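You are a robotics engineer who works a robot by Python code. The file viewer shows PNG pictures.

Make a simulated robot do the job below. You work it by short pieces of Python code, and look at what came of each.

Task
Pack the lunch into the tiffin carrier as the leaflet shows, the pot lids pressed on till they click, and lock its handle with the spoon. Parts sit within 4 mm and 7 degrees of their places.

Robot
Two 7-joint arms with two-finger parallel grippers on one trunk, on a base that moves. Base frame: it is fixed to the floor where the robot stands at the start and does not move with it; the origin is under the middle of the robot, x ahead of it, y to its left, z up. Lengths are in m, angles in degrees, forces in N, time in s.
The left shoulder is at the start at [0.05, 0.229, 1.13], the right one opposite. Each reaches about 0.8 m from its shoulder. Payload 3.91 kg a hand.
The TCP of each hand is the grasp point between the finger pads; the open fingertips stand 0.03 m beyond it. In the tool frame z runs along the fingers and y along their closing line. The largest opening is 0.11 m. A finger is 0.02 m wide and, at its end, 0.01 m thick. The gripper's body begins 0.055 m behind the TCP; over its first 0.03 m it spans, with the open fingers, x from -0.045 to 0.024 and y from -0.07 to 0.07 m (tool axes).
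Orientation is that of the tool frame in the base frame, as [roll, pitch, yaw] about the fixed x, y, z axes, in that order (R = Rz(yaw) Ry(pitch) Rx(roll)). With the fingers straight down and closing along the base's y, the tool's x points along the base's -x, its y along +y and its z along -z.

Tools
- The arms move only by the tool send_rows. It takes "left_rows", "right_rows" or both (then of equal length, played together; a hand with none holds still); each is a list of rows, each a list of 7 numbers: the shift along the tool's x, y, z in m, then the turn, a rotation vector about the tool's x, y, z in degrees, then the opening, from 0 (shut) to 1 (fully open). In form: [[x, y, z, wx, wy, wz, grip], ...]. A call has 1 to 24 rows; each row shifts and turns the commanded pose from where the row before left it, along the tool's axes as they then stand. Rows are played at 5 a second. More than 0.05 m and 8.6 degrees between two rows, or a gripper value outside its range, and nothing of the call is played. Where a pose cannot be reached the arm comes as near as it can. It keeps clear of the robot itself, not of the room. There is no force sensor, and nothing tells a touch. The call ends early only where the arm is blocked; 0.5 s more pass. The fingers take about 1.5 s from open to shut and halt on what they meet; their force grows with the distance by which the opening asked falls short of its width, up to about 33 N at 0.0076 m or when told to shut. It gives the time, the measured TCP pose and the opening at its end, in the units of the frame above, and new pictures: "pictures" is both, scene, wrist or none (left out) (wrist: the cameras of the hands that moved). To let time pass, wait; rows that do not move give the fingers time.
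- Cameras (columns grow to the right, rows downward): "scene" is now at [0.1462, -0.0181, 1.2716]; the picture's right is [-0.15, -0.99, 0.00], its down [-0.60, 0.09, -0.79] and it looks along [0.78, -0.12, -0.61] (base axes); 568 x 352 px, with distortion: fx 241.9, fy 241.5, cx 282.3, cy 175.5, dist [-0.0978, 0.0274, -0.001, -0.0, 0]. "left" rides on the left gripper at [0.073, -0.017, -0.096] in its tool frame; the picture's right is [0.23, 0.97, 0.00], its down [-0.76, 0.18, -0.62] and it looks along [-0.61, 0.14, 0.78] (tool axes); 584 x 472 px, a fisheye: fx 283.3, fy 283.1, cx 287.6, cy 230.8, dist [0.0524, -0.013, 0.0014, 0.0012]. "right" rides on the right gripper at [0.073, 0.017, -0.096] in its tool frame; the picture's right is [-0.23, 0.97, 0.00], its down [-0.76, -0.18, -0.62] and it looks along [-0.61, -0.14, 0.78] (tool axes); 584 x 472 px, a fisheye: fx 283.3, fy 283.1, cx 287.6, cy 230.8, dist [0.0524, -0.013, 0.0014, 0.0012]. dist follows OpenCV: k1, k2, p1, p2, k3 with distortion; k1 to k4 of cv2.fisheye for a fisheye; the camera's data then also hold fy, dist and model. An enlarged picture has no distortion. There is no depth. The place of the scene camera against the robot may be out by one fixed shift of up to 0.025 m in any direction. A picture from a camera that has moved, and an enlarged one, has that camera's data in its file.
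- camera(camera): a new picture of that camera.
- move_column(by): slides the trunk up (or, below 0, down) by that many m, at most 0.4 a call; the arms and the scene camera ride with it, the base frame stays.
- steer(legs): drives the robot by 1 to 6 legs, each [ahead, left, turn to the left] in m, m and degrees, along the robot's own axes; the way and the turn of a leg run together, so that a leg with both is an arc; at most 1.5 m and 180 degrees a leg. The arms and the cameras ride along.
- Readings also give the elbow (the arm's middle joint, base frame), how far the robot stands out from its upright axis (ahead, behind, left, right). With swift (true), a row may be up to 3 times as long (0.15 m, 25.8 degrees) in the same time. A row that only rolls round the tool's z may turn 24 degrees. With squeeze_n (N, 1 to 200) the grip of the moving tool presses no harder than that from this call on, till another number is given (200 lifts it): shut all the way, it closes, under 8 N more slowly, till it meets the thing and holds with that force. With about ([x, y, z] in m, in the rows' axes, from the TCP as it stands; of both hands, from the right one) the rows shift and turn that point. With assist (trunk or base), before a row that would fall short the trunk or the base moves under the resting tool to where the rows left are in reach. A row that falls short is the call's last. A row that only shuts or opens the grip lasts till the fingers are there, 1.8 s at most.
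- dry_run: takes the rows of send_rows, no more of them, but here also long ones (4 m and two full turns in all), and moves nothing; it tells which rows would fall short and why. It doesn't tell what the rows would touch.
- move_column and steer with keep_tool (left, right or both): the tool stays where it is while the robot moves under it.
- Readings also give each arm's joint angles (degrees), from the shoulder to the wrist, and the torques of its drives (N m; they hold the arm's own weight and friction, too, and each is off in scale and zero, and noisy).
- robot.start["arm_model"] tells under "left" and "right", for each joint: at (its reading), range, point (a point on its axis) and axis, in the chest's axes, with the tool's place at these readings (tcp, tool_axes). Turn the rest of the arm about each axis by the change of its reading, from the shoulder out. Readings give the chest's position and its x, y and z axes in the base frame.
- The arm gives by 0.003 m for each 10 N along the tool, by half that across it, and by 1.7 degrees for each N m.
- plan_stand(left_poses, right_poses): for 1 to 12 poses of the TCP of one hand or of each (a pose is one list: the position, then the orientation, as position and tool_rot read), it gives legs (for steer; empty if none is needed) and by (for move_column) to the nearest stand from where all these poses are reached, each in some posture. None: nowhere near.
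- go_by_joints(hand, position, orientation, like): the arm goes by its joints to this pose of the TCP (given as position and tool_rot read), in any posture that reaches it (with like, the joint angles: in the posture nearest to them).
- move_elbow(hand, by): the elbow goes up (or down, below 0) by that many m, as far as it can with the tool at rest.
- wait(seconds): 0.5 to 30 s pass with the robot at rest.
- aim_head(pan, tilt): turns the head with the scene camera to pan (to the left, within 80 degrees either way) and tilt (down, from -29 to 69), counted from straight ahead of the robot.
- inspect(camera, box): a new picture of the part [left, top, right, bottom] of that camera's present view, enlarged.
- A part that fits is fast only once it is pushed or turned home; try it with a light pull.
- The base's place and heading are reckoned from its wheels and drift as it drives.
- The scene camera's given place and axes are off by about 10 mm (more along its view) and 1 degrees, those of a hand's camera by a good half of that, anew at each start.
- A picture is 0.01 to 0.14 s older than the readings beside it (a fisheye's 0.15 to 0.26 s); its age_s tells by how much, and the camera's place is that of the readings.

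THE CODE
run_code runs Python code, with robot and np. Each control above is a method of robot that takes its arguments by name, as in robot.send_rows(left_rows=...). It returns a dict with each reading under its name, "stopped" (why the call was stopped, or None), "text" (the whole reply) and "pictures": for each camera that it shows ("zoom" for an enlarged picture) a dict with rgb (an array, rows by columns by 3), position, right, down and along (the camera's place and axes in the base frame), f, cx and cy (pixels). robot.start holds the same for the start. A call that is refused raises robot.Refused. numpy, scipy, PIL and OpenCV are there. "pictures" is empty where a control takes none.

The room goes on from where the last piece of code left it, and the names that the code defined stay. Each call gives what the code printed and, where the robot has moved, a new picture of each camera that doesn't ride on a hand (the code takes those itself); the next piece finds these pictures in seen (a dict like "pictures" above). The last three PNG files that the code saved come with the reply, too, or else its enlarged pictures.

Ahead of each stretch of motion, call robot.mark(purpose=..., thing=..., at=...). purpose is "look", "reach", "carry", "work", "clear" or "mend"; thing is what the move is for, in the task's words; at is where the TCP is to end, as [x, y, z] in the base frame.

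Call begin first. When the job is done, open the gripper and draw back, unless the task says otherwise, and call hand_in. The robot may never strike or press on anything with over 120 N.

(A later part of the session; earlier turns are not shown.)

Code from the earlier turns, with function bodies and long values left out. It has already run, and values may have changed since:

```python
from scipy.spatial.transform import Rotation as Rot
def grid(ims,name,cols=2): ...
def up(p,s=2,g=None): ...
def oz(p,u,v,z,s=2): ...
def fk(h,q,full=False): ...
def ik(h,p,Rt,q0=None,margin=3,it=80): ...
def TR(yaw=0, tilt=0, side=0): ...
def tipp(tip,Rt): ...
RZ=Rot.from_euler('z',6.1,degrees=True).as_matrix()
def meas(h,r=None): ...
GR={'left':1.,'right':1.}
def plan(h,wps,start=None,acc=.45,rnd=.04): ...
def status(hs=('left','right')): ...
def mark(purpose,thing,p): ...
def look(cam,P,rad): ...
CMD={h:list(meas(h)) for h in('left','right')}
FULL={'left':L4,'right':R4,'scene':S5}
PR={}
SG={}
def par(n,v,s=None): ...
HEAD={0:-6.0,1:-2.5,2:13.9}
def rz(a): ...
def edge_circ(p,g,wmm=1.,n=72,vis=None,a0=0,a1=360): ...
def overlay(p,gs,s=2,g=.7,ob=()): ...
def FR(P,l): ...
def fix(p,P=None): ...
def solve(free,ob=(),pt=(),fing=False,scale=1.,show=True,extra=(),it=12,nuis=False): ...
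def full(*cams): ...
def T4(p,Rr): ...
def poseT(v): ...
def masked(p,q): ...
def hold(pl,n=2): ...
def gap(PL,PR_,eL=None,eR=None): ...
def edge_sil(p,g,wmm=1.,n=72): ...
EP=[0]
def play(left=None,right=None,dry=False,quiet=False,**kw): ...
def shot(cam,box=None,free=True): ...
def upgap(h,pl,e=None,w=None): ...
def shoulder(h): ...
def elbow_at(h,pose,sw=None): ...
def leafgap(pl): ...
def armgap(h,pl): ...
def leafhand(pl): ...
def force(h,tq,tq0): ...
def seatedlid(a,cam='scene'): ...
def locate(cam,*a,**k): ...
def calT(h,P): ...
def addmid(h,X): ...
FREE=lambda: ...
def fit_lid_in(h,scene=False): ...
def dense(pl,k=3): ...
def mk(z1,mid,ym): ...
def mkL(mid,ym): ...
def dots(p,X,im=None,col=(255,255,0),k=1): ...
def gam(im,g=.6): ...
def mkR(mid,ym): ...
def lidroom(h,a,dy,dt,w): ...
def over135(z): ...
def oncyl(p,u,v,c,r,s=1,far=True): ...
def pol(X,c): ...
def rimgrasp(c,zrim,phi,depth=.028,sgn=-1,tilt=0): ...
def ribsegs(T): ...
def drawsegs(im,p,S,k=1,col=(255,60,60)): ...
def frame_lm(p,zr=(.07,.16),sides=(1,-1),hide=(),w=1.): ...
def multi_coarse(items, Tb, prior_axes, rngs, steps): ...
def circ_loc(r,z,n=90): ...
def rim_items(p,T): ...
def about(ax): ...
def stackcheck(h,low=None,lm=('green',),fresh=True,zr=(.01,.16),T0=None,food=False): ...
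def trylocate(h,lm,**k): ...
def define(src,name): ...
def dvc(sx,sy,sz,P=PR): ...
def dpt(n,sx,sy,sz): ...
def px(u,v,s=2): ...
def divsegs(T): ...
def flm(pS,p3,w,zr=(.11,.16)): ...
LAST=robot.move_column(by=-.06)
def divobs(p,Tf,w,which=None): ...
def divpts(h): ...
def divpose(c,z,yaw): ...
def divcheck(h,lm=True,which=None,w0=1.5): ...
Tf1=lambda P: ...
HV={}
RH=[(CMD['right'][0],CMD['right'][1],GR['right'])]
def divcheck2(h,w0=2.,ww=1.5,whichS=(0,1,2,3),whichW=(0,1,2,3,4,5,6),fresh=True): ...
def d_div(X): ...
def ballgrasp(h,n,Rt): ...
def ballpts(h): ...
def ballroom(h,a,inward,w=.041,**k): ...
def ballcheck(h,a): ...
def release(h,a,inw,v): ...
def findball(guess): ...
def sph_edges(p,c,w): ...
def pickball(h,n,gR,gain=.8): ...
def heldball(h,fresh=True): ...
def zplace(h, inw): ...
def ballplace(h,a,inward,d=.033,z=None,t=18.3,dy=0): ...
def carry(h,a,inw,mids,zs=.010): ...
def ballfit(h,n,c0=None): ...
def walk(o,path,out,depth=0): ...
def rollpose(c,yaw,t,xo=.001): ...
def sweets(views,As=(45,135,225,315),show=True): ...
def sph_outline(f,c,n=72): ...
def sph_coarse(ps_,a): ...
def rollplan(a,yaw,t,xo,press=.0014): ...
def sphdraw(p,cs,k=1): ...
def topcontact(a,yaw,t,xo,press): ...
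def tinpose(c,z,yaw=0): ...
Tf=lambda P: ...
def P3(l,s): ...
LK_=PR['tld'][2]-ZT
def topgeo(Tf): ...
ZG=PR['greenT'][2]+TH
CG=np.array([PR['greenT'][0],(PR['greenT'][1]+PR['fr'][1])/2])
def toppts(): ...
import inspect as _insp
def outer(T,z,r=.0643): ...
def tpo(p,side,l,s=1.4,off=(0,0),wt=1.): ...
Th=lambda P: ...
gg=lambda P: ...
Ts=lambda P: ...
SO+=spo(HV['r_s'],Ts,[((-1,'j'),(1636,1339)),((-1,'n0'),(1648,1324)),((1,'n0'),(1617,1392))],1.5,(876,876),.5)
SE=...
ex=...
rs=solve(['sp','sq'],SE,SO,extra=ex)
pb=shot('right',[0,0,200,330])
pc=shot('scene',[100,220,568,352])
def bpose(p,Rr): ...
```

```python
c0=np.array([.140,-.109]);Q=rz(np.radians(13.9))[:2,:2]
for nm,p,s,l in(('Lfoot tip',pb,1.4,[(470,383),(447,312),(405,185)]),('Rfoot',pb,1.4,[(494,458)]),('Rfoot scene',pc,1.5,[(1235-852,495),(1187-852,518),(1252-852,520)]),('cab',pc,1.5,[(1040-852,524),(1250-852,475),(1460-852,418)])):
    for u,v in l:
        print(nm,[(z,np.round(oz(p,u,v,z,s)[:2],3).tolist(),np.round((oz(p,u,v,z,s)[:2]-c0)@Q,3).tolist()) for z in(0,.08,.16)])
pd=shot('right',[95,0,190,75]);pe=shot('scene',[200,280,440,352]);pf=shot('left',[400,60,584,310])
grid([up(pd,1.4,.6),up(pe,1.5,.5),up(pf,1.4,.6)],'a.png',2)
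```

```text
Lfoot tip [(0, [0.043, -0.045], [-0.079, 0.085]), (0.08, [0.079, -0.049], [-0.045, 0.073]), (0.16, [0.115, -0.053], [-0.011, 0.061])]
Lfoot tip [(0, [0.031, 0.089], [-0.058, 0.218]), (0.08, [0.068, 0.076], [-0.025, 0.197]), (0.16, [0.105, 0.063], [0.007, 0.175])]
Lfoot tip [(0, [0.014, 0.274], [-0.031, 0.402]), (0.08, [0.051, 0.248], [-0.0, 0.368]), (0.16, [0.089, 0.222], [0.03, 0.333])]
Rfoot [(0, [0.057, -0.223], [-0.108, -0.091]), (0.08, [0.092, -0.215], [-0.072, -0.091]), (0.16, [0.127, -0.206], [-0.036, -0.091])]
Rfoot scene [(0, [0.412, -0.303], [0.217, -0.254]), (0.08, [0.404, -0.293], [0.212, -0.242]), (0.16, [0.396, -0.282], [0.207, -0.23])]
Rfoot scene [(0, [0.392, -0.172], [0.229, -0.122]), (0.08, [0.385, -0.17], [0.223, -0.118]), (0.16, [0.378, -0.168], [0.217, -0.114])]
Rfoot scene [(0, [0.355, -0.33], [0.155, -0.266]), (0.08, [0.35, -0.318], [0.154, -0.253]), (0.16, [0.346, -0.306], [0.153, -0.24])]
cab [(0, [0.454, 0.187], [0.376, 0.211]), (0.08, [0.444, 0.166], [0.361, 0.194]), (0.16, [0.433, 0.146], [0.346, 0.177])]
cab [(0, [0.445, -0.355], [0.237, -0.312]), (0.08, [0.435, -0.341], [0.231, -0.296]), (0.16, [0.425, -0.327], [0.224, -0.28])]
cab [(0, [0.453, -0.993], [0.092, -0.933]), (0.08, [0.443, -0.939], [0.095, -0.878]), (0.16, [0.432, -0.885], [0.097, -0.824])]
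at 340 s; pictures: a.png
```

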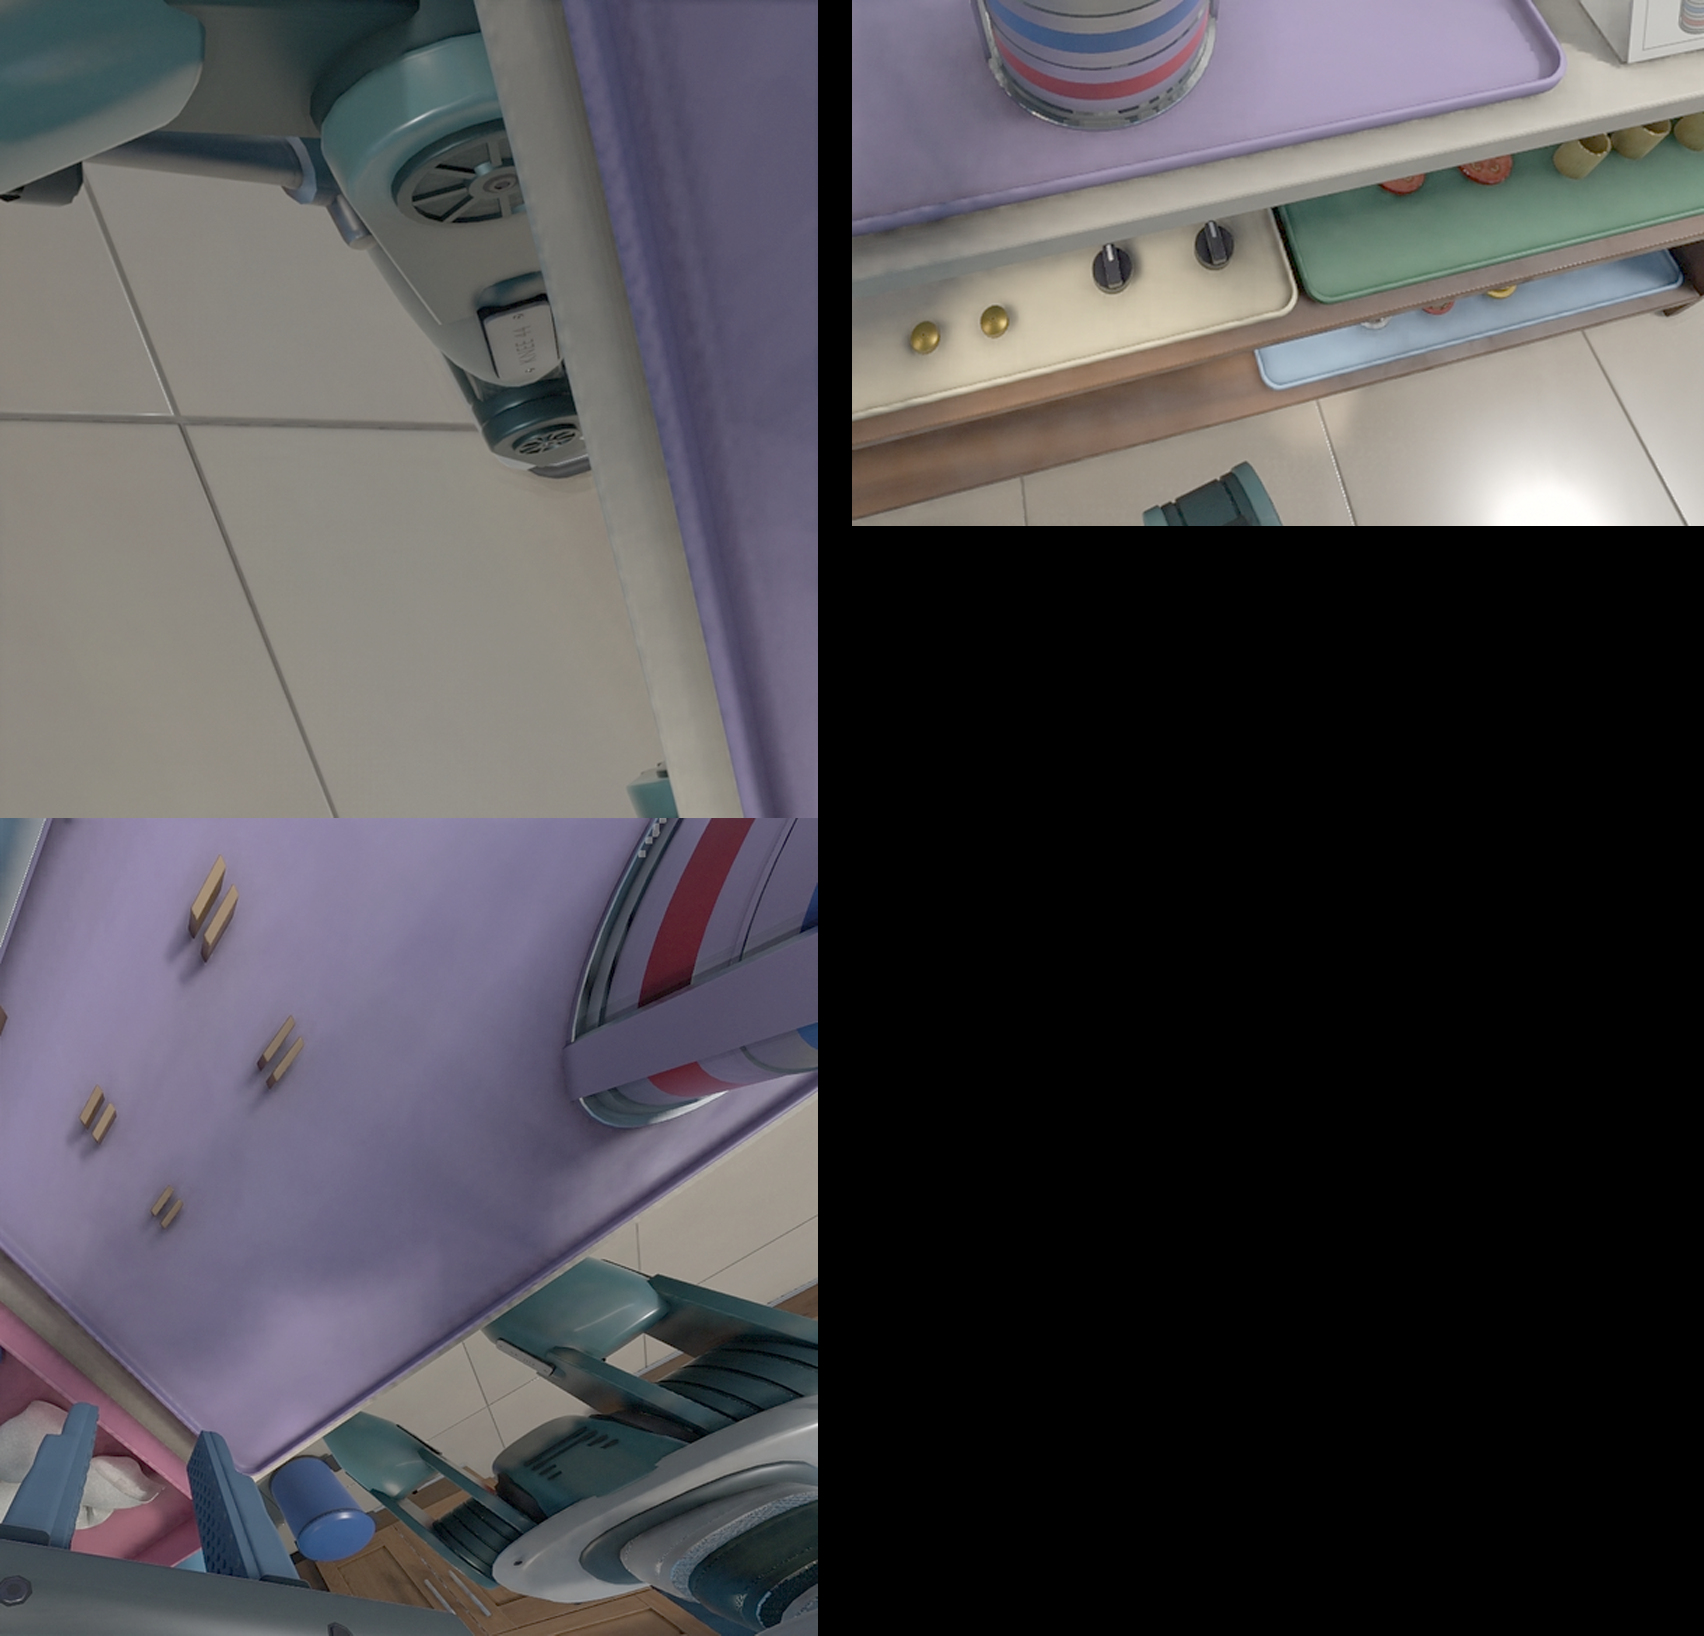

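```python
define('''
def RH(al,be,yaw=0): return rz(np.radians(yaw))@Rot.from_euler('y',-be,degrees=True).as_matrix()@TR(-90,-al)
def hgpose(T,al,be,y=-.006,d=.015):
    Rr=T[:3,:3]@RH(al,be);return app(T,[0,y,PR['hd'][6]])-(.03-d)*Rr[:,2],Rr
def cargap(h,pl,e=None,w=None,top=1.0507):
    o=[]
    for q in pl:
        b,f=hand(h,w or max(q[2]*.11,LAST[h+'_opening'] if q[2]==0 else 0));X=np.vstack([b,f]+([] if e is None else [e]))@q[1].T+q[0];o.append(int(1e3*d_cyl(X,CG,.071,top)))
    return o
def hpts():
    W,L,th,xs,y0,y1,hg,rg,lg,xf,yf=PR['hd']
    legs=np.vstack([np.linspace([sx*xf,sy*yf,0],[sx*.003,sy*.045,hg],15) for sx in(1,-1) for sy in(1,-1)])
    return np.vstack([boxpts(-W,W,-L,L,-th,0),cylpts(rg,-.033,.033)@RY.T+[0,0,hg],legs])
''','h2')
TH0=Th(PR);TH0[:3,:3]=rz(PR['hp'][5])
for al,be in((40,20),(45,15),(40,15),(45,20),(35,20)):
    p,Rr=hgpose(TH0,al,be);e,w_,d=elbow_at('right',(p,Rr));print(al,be,np.round(p,3),np.round(Rr[:,2],2),'d',round(d,3),'elbow',np.round(e,3),'wrist',np.round(w_,3),armgap('right',[(p,Rr)]))
AL,BE=42,17
pg,Rg=hgpose(TH0,AL,BE);p0,R0=CMD['right']
pre=pg+np.array([-.012,-.02,.055])
pl0=plan('right',[(p0+[0,0,.003],R0,None,.02)])
pl=plan('right',[(p0+[.0,0,.045],R0,.04,.12,.02),(p0+[.07,.025,.075],Rot.from_matrix(R0).__mul__(Rot.from_rotvec(.25*Rot.from_matrix(R0.T@Rg).as_rotvec())).as_matrix(),.045,.2),(pre+[-.03,-.05,.06],Rot.from_matrix(R0).__mul__(Rot.from_rotvec(.85*Rot.from_matrix(R0.T@Rg).as_rotvec())).as_matrix(),.05,.2),(pre,Rg,.05,.15)])
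LP=[(CMD['left'][0],CMD['left'][1],GR['left'])]
print(cargap('right',pl));print(upgap('right',pl));print(armgap('right',pl));print(gap(LP,pl+[(pg,Rg,.45)]))
play(right=pl+[(pg,Rg,.45)],dry=True)
```

```text
40 20 [0.795 0.042 0.936] [ 0.26  0.64 -0.72] d 0.565 elbow [ 0.552 -0.299  1.143] wrist [ 0.746 -0.081  1.073] [86]
45 15 [0.797 0.041 0.936] [ 0.18  0.71 -0.68] d 0.576 elbow [ 0.551 -0.295  1.137] wrist [ 0.763 -0.094  1.065] [82]
40 15 [0.796 0.042 0.936] [ 0.19  0.64 -0.74] d 0.576 elbow [ 0.551 -0.287  1.143] wrist [ 0.759 -0.081  1.077] [87]
45 20 [0.796 0.041 0.935] [ 0.24  0.71 -0.66] d 0.566 elbow [ 0.551 -0.306  1.137] wrist [ 0.751 -0.094  1.061] [81]
35 20 [0.795 0.043 0.937] [ 0.28  0.58 -0.77] d 0.566 elbow [ 0.552 -0.29   1.149] wrist [ 0.743 -0.067  1.083] [91]
[-19, 2, 17, 28, 27, 29, 52, 67, 82, 91, 99, 105, 104]
[49, 49, 53, 52, 54, 69, 91, 108, 124, 134, 140, 149, 150]
[203, 223, 237, 246, 244, 231, 215, 199, 182, 166, 149, 132, 124]
[169, 172, 172, 164, 153, 134, 117, 101, 92, 87, 82, 82, 84, 110]
every row is in reach
at 340 s; pictures: scene
```

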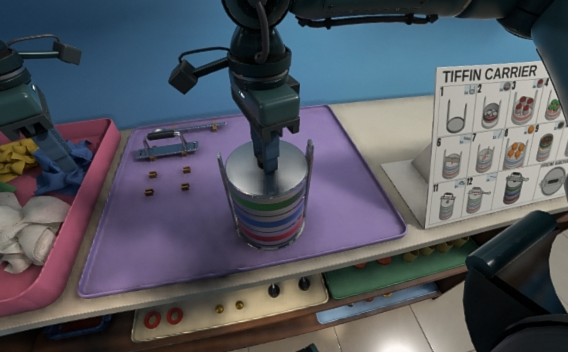

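```python
define('''
def ikst(h,c,H,pose,q0,zc=1.1773):
    Q=rz(np.radians(H));p=Q.T@(pose[0]-np.r_[c,zc]);q,e=ik(h,p,Q.T@pose[1],q0);Ps=fk(h,q,True)[2]
    return q,e,Q@Ps[3]+np.r_[c,zc]
def follow(h,c,H,poses,q0,show=True):
    q=np.array(q0)
    for a,b in zip(poses[:-1],poses[1:]):
        for ps in dense([a+(0,),b+(0,)],12)[1:]: q,e,el=ikst(h,c,H,ps,q)
        if show: print(h,np.round(b[0],3),ypr(b[1]),'e %.1f'%(1e3*e),np.round(np.degrees(q)).astype(int),'elb',np.round(el,2))
    return q
''','ikst')
RW=RH(60,15);PW=np.array([.535,-.325,1.125])
qL=np.radians(LAST['left_joint angles']);qR=np.radians(LAST['right_joint angles'])
qR=follow('right',[.14,-.109],13.9,[tuple(CMD['right']),(PW,RW)],qR)
for f in np.linspace(0,1,20):
    c=[.14-.002*f,-.109+.049*f];H=13.9-53.9*f
    qL,eL,elL=ikst('left',c,H,CMD['left'],qL);qR,eR,elR=ikst('right',c,H,(PW,RW),qR)
print(np.round(np.degrees(qL)),eL,elL,np.round(np.degrees(qR)),eR,elR)
V=TR(90);V2=TR(90,-15)
follow('left',c,H,[tuple(CMD['left']),(np.array([.799,.057,.94]),V),(np.array([.551,-.167,1.13]),V),(np.array([.551,-.167,1.094]),V),(tipp([.886,.092,.869],V2),V2),(tipp([.551,.11,1.03],V2),V2),(tipp([.551,-.064,1.03],V2),V2)],qL)
follow('right',c,H,[(PW,RW),hgpose(T4([.551,-.167,1.0356],np.eye(3)),42,15)],qR)
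p0,R0=CMD['right']
pl=plan('right',[(p0+[.0,0,.058],R0,.04,.12,.03),(p0+[-.003,-.075,.085],Rot.from_matrix(R0).__mul__(Rot.from_rotvec(.4*Rot.from_matrix(R0.T@RW).as_rotvec())).as_matrix(),.04,.2),(PW,RW,.04,.2)])
print(cargap('right',pl));print(upgap('right',pl));print(leafgap(pl),leafhand(pl));play(right=pl,dry=True)
```

```text
right [ 0.535 -0.325  1.125] [-90.   -60.85  -7.44] e 0.0 [108 107 -96 125 -40  63 -74] elb [ 0.25 -0.63  1.15]
[115. 113. -95. 127. -87. 111.  -5.] 1.2590220400924673e-05 [0.4419 0.3669 1.132 ] [ 97.  17. -95.  67. -23.  75. -98.] 6.48302588086509e-05 [ 0.2109 -0.5168  1.2133]
left [0.799 0.057 0.94 ] [90. -0. -0.] e 0.0 [ 103   77 -114   85  -86   78  -44] elb [0.58 0.26 1.19]
left [ 0.551 -0.167  1.13 ] [90. -0. -0.] e 0.0 [121  48 -99 114 -66  95  15] elb [0.61 0.13 1.29]
left [ 0.551 -0.167  1.094] [90. -0. -0.] e 0.0 [ 117   49 -101  117  -70   91   16] elb [0.62 0.13 1.27]
left [0.886 0.1   0.898] [ 90. -15.  -0.] e 0.1 [  88   68 -112   48  -59   69  -78] elb [0.6  0.21 1.17]
left [0.551 0.118 1.059] [ 90. -15.  -0.] e 0.0 [112 124 -86 139 -73 101 -31] elb [0.38 0.38 1.12]
left [ 0.551 -0.056  1.059] [ 90. -15.  -0.] e 0.0 [108  85 -92 139 -78  84   5] elb [0.56 0.29 1.19]
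right [ 0.548 -0.183  1.09 ] [-90.   -42.99 -11.09] e 0.0 [ 108    4 -105   82  -34   50  -78] elb [ 0.25 -0.46  1.27]
[-19, 3, 20, 29, 35, 41, 46, 50, 55, 63, 72, 79, 83]
[49, 50, 52, 47, 42, 45, 49, 53, 58, 65, 74, 81, 84]
[189, 200, 210, 224, 237, 243, 240, 226, 204, 184, 168, 159, 156] [274, 277, 274, 256, 231, 207, 184, 162, 141, 123, 108, 96, 90]
every row is in reach
at 340 s; pictures: scene
```

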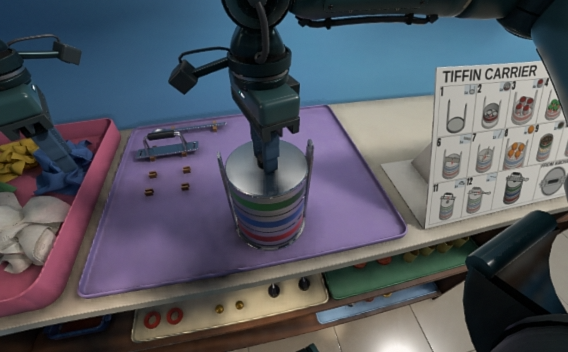

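```python
p0,R0=CMD['right'];pe_=p0+np.array([0,0,.0025])
mark('clear','top lid',p0+[0,0,.085])
play(right=[(pe_,R0,0.),(pe_,R0,.041/.11)],quiet=True)
print(LAST['right_opening'])
pl=plan('right',[(p0+[0,0,.085],R0,.041,.15)])
play(right=hold(pl,2))
full('scene','right')
k1=look('scene',np.r_[CG,ZG],.085);k2=look('right',np.r_[CG,ZG+.01],.085)
TL_=poseT(PR['topT']);G=topG(lambda P:TL_)
grid([drawsegs(overlay(p,[g(PR) for g in G.values()],1.5),p,tabsegs(PR),1.5) for p in(k1,k2)],'a.png',2)
```

```text
["right joints allow a turn about the tool's z of: [210.0, -150.0]"]
0.041
["right joints allow a turn about the tool's z of: [220.0, -150.0]"]
right [ 0.5518 -0.1667  1.1313] [-75.1  -0.   -0.1] err mm [-0.6 -0.1 -0.8] deg [-0.26 -0.08  0.05] open 0.041 q [116.8, 44.1, -94.7, 112.9, -66.9, 95.3, -21.7] elb [ 0.4985 -0.4617  1.2839]
at 342 s; pictures: scene, a.png
```

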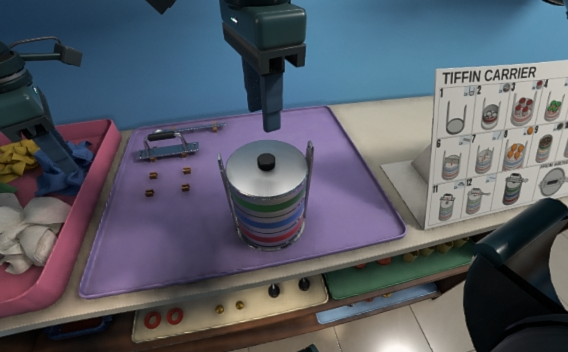

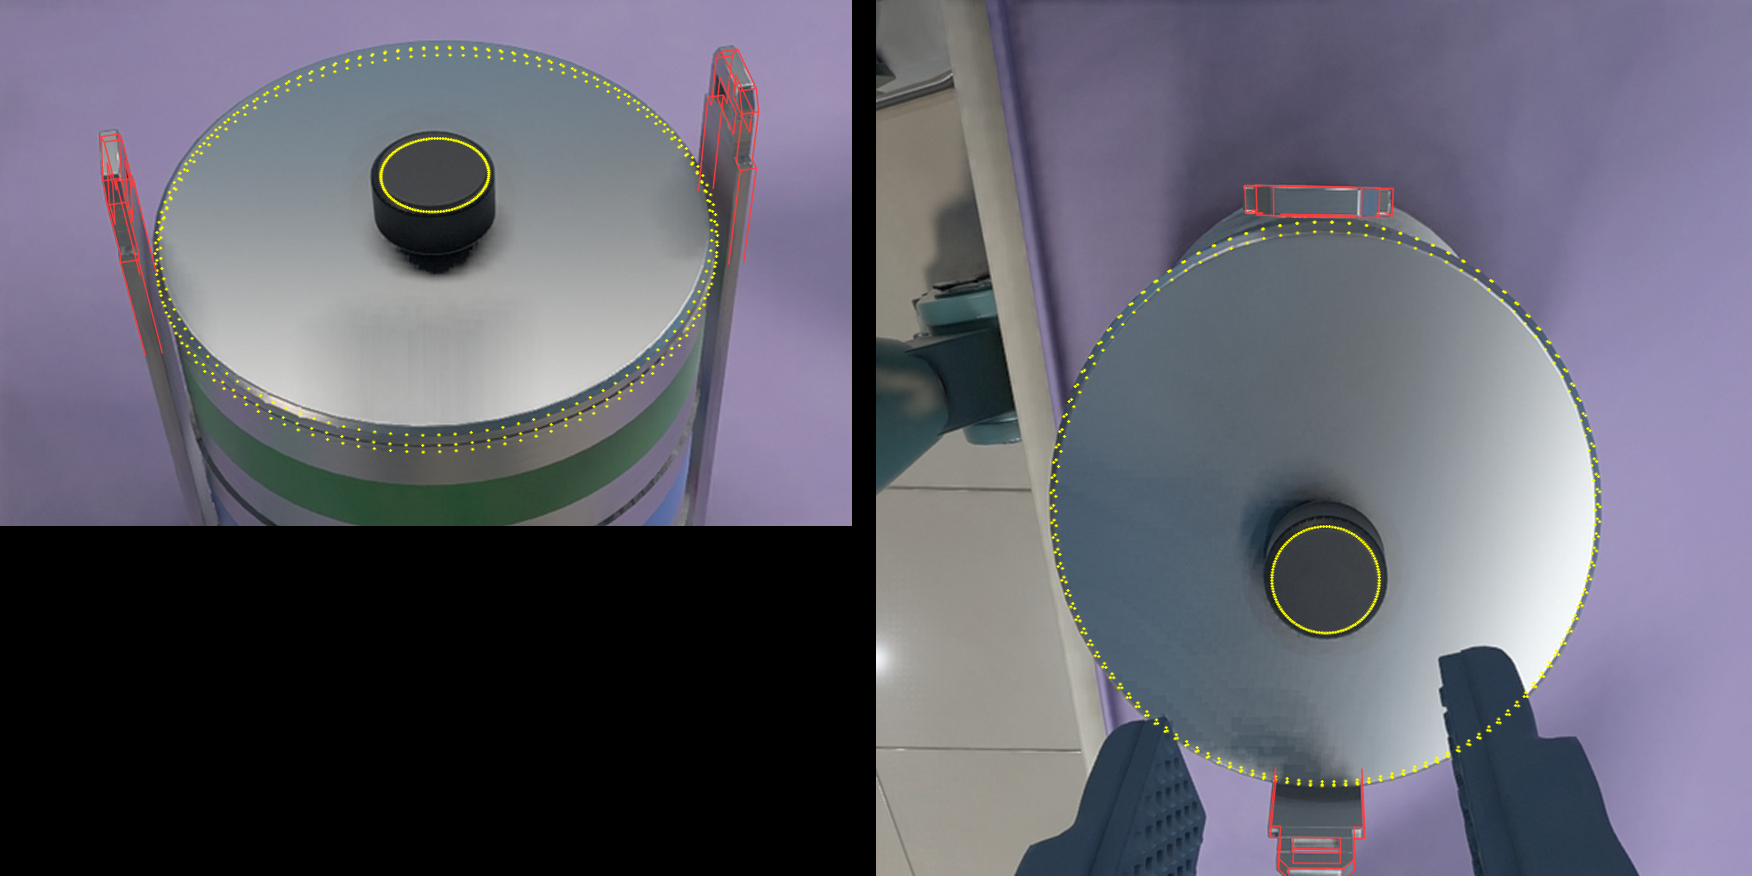

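```python
define('''
from scipy.spatial import ConvexHull
def hull(V): return ConvexHull(np.array(V)).equations
def bx(x0,x1,y0,y1,z0,z1): return np.array([[x,y,z] for x in(x0,x1) for y in(y0,y1) for z in(z0,z1)])
def hidden(o,X,Hs,sh=.00012,cut=.0004):
    d=X-o;L=np.linalg.norm(d,axis=1);d=d/L[:,None];out=np.zeros(len(X),bool)
    for E in Hs:
        a=d@E[:,:3].T;b=-(E[:,:3]@o+E[:,3]+sh)
        with np.errstate(divide='ignore',invalid='ignore'): t=b/a
        t0=np.where(a<0,t,-np.inf).max(1);t1=np.where(a>0,t,np.inf).min(1)
        out|=(np.maximum(t0,.005)<np.minimum(t1,L-cut))
    return out
def tabhulls(P):
    Ro,th,w,wt,wtt,ht,hk,ws,z0,z1=P['tb'];H=[]
    for s in(1,-1):
        a,b=s*Ro,s*(Ro-th)
        H+=[bx(-w,w,a,b,-.16,0),bx(-wt,wt,a,b,0,z0),bx(-wt,-ws,a,b,z0,z1),bx(ws,wt,a,b,z0,z1),np.vstack([bx(-wt,wt,a,b,z1,hk),bx(-wtt,wtt,a,b,hk,ht)])]
    c=P['topT'];cy=lambda r,z0,z1:np.vstack([circ([c[0],c[1],z],r,24) for z in(z0,z1)])
    return [hull(TP(P,v)) for v in H]+[hull(cy(.066,.87,c[2]+LF+.001)),hull(cy(.015,c[2],c[2]+LK_+.0005))]
def rod(a,b,r):
    a,b=np.array(a,float),np.array(b,float);u=(b-a)/np.linalg.norm(b-a);e=np.cross(u,[.9,.1,.3]);e/=np.linalg.norm(e);f=np.cross(u,e)
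    return np.vstack([[q+r*(np.cos(t)*e+np.sin(t)*f) for t in np.arange(10)*.628] for q in(a,b)])
def hhulls(P,T):
    W,L,th,xs,y0,y1,hg,rg,lg,xf,yf=P['hd'];H=[bx(-W,W,-y0,y0,-th,0),rod([0,-.034,hg],[0,.034,hg],rg+.001)]
    for s in(1,-1):
        H+=[bx(-W,W,s*y1,s*L,-th,0),bx(-W,-xs,s*y0,s*y1,-th,0),bx(xs,W,s*y0,s*y1,-th,0)]
        for sx in(1,-1): H+=[rod([sx*xf,s*yf,0],[sx*.003,s*.046,hg-.004],.0038),rod([sx*.003,s*.046,hg-.002],[sx*.003,s*.03,hg],.0045)]
    return [hull(app(T,v)) for v in H]
def shulls(P,T):
    ws,th,Ls,lt,wt,wn,ln,yb,a,b,c,zb=P['sp']
    H=[np.vstack([bx(-ws,ws,-Ls+lt,0,-th,0),bx(-wt,wt,-Ls,-Ls+lt,-th,0)]),bx(-wn,wn,0,ln,-th,0),np.vstack([bowl(P,16),[[0,yb,c],[0,yb,-c]]])]
    return [hull(app(T,v)) for v in H]
def handhulls(h,T,w,m=.0012):
    sy=1 if h=='right' else -1
    H=[bx(-.0245,.0245,-.056,.056,-.105,-.05),bx(-.046,-.024,-.019,.019,-.098,-.06),rod([0,0,-.105],[0,0,-.24],.046)]
    for s in(1,-1): H+=[bx(-a-m,a+m,s*(w/2-m),s*(w/2+t+m),z0,z1+m) for a,t,z0,z1 in((.0105,.0105,.002,.03),(.0125,.017,-.042,.002),(.0125,.019,-.055,-.042))]
    return [hull(app(T,v)) for v in H]
def handsnow(): return sum([handhulls(h,T4(*meas(h)) if FULL[h].get('ep')!=EP[0] else truetool(FULL[h]),LAST[h+'_opening']) for h in('left','right')],[])
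def wire(p,segf,Hs,w,minlen=.0025,keep=None):
    f=fix(p);o=f['position'];ob=[];S=segf(PR);Hh,Ww=p['rgb'].shape[:2]
    for i,(a,b) in enumerate(S):
        L=np.linalg.norm(b-a)
        if L<minlen or (keep is not None and not keep(i,a,b)): continue
        n=int(np.clip(L/.0008,5,60));X=a+np.linspace(.0006/L,1-.0006/L,n)[:,None]*(b-a);X=X[(X-o)@f['along']>.02]
        if len(X)<3: continue
        X=X[~hidden(o,X,Hs)]
        if len(X)<3: continue
        uv=proj(f,X);k=(uv[:,0]>2)&(uv[:,1]>2)&(uv[:,0]<Ww-3)&(uv[:,1]<Hh-3);X=X[k];uv=uv[k]
        if len(X)<3 or np.linalg.norm(uv[-1]-uv[0])<6: continue
        t=uv[-1]-uv[0];t/=np.linalg.norm(t);ww=max(1.5,w*1e-3*f['f']/np.median((X-o)@f['along']))
        q=snap(p,uv,np.tile([-t[1],t[0]],(len(uv),1)),min(ww,25),.09)
        if len(q)>2: ob.append((p,(lambda P,i=i:('l',)+tuple(segf(P)[i])),q,min(1,np.sqrt(np.linalg.norm(uv[-1]-uv[0])/60))*min(1,np.sqrt(3/min(len(q),12))*1.4)))
    return ob
def memo(fn,keys):
    c={}
    def g(P):
        k=b''.join(P[n].tobytes() for n in keys)
        if k not in c:
            if len(c)>200: c.clear()
            c[k]=fn(P)
        return c[k]
    return g
def dots(im,p,ob,s,col=(255,255,0)):
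    for o in ob:
        if o[0] is p:
            for u,v in (o[2]+.5)*s-.5: cv2.circle(im,(int(u*16),int(v*16)),18,col,-1,cv2.LINE_AA,4)
    return im
def vsegs(S,p,Hs):
    o=fix(p)['position'];out=[]
    for a,b in S:
        n=int(np.clip(np.linalg.norm(b-a)/.0007,2,150));X=np.linspace(a,b,n+1);v=~hidden(o,(X[1:]+X[:-1])/2,Hs);out+=[(X[i],X[i+1]) for i in range(n) if v[i]]
    return out
''','wire')
tsf=memo(tabsegs,['tp','tb'])
KP=[look('scene',TP(PR,[0,s*.068,.006]),.02) for s in(1,-1)]+[look('right',TP(PR,[0,s*.068,.006]),.022) for s in(1,-1)]
kk=look('scene',np.r_[CG,1.028],.025);kr=look('right',np.r_[CG,1.028],.025)
Hs=tabhulls(PR)+handsnow()
SG['topT']=(PR['topT'].copy(),np.array([.003,.003,.003,.01,.01,.0001]));G=topG(lambda P:poseT(P['topT']))
for w in(1.5,1,.6,.4):
    ob=sum([wire(p,tsf,Hs,w) for p in KP],[])
    solve([],ob,nuis=True,show=False)
for w in(1.5,1,.6):
    ol=[(p,G['O'],masked(p,edge_sil(p,G['O'](PR),w))) for p in(k1,k2)]+[(p,G['K'],edge_circ(p,G['K'](PR),w*.5)) for p in(kk,kr)]
    rs=solve(['topT'],ob+ol,nuis=True,show=w==.6)
print('knob top',PR['topT'][2]+LK_,'shoulder',PR['tp'][2])
grid([dots(drawsegs(up(p,1,.7),p,vsegs(tabsegs(PR),p,Hs),1),p,ob,1) for p in KP]+[overlay(p,[g(PR) for g in G.values()],1,ob=ol) for p in(k1,k2,kk,kr)],'a.png',3)
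```

```text
topT [ 0.5534 -0.1667  1.0072  0.0009 -0.008  -0.    ] +- [0.1 0.1 0.2 3.1 2.9 0.1]
res med 0.15 p90 0.41
knob top 1.031677388977355 shoulder 1.0326099797070043
at 342 s; pictures: a.png
```

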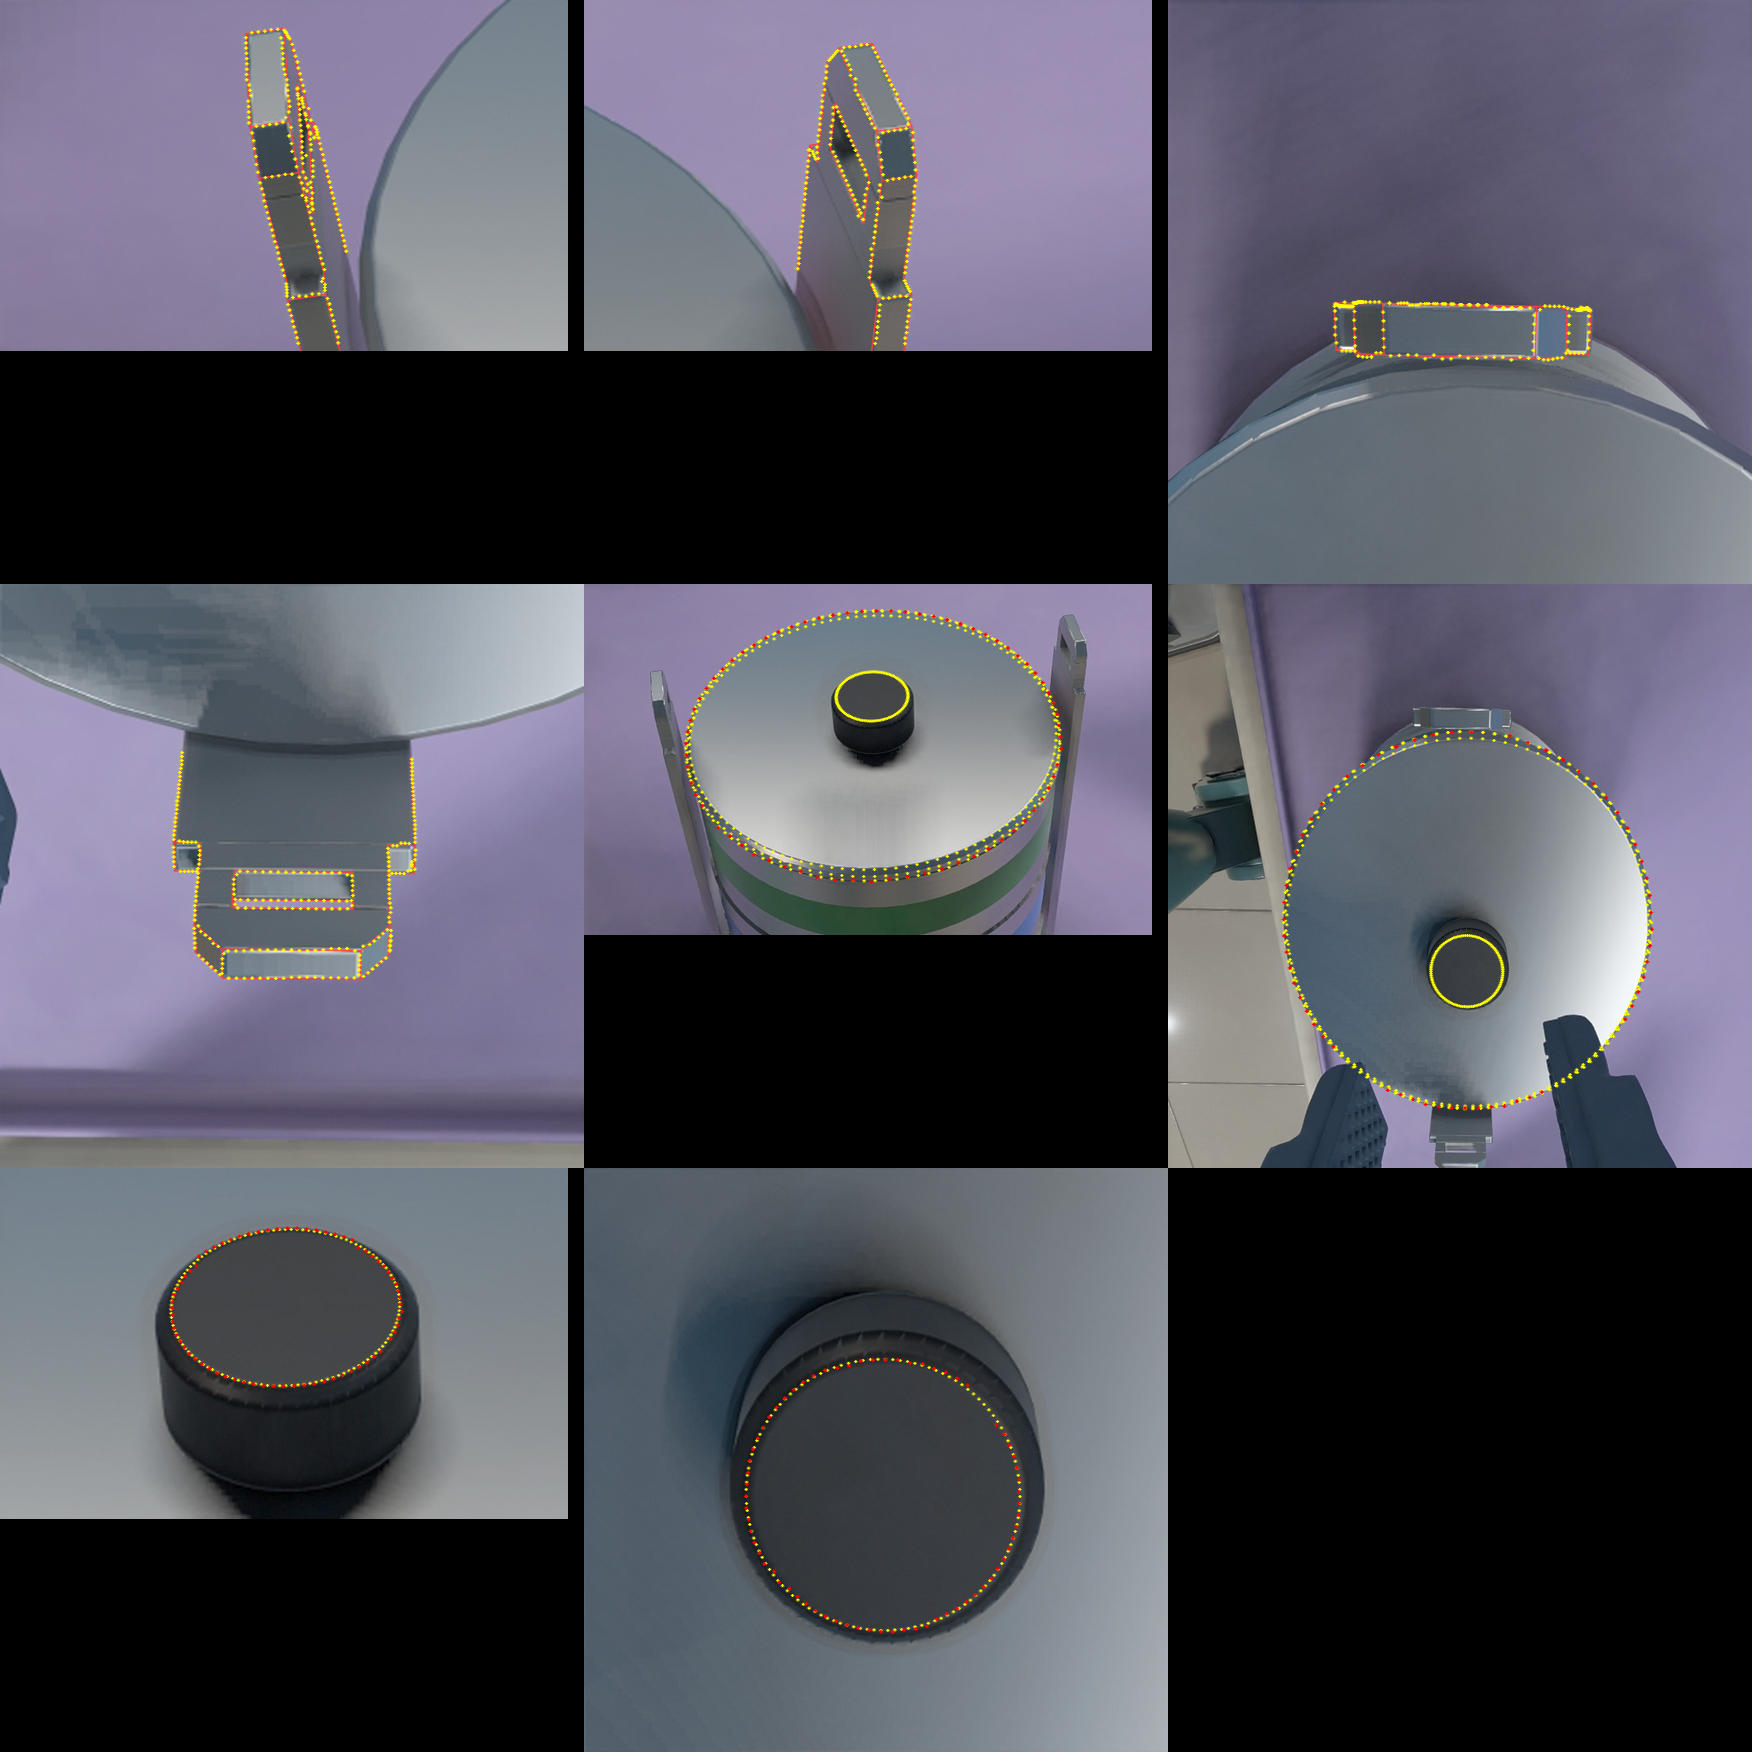

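```python
full('left');LBEF=FULL['left']
mark('reach','handle',[.799,.057,.94])
try:
    r=robot.steer(legs=[[-0.009,0.041,-50.0]],keep_tool='left')
    LAST=r;EP[0]+=1;print(r['text'])
except robot.Refused as e: print('refused',e)
```

```text
time_s: 349.5
left_position: [0.6121, 0.2004, 1.0518]
left_tool_rot: [-179.7, -0.1, -56.3]
left_opening: 0.041
left_joint angles: [115.9, 107.4, -97.8, 124.7, -86.8, 108.3, -5.9]
left_joint torques: [1.64, -2.43, 4.16, -0.16, -0.07, 0.0, 0.04]
left_elbow: [0.4157, 0.4027, 1.1478]
right_position: [0.389, -0.3931, 1.1318]
right_tool_rot: [180.0, -0.1, 58.6]
right_opening: 0.041
right_joint angles: [116.7, 44.2, -94.8, 113.0, -67.1, 95.2, -21.7]
right_joint torques: [11.63, -1.19, 5.64, -1.82, -0.02, -0.03, 0.04]
right_elbow: [0.1374, -0.5565, 1.2871]
trunk travel left (down, up): [-0.402, 0.101]
robot x, y, heading: [0.1446, -0.0481, -32.1]
stands out: [0.442, 0.295, 0.588, 0.491]
chest position: [0.1453, -0.0523, 1.1813]
chest axes: [[0.8467, -0.532, 0.0001], [0.532, 0.8467, 0.0002], [-0.0002, -0.0001, 1.0]]
head pan, tilt: [-24.9, 47.0]
at 350 s; pictures: scene
```

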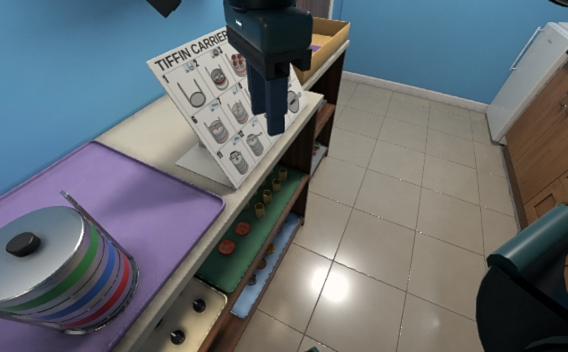

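```python
r=robot.aim_head(pan=40,tilt=45);LAST=r;EP[0]+=1
CUR=3;HEAD[3]=-38.2
for h in('left','right'): CMD[h]=list(meas(h))
par('st3',np.zeros(3),[.01,.01,.02])
full('scene','left','right')
print(fix(FULL['scene'])['position'],RZ.T@np.r_[LAST['robot x, y, heading'][:2],0],shoulder('left'),shoulder('right'));status()
N1=look('scene',TP(PR,[0,0,0]),.09);N2=look('scene',[.83,.04,.89],.11);N3=look('left',[.78,.08,.88],.07);N4=look('scene',FR(PR,[0,0,.03]),.09)
Hs=tabhulls(PR)
def alld(p,s=1.5): return drawsegs(overlay(p,[hgrip(PR,Th(PR)),'flange'],s),p,tabsegs(PR)+hsegs(PR,Th(PR))+ssegs(PR,Ts(PR),False),s)
grid([alld(p) for p in(N1,N2,N4)]+[alld(N3,.9)],'a.png',2)
grid([up(LBEF,1.4,.7),up(FULL['left'],1.4,.7)],'b.png',2)
```

```text
[ 0.281  -0.0971  1.2848] [ 0.1387 -0.0632  0.    ] [0.32   0.0816 1.1813] [ 0.0366 -0.2782  1.1813]
left [0.63   0.1342 1.0517] [117.6  -0.1   0.2] err mm [0. 0. 0.] deg [0. 0. 0.] open 0.041 q [115.9, 107.4, -97.8, 124.7, -86.8, 108.3, -5.9] elb [0.4561 0.3562 1.1478]
right [ 0.3452 -0.4321  1.1318] [-127.5   -0.1   -0. ] err mm [0. 0. 0.] deg [0. 0. 0.] open 0.041 q [116.7, 44.2, -94.8, 113.0, -67.1, 95.2, -21.7] elb [ 0.0805 -0.5659  1.2851]
at 351 s; pictures: scene, a.png, b.png
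```

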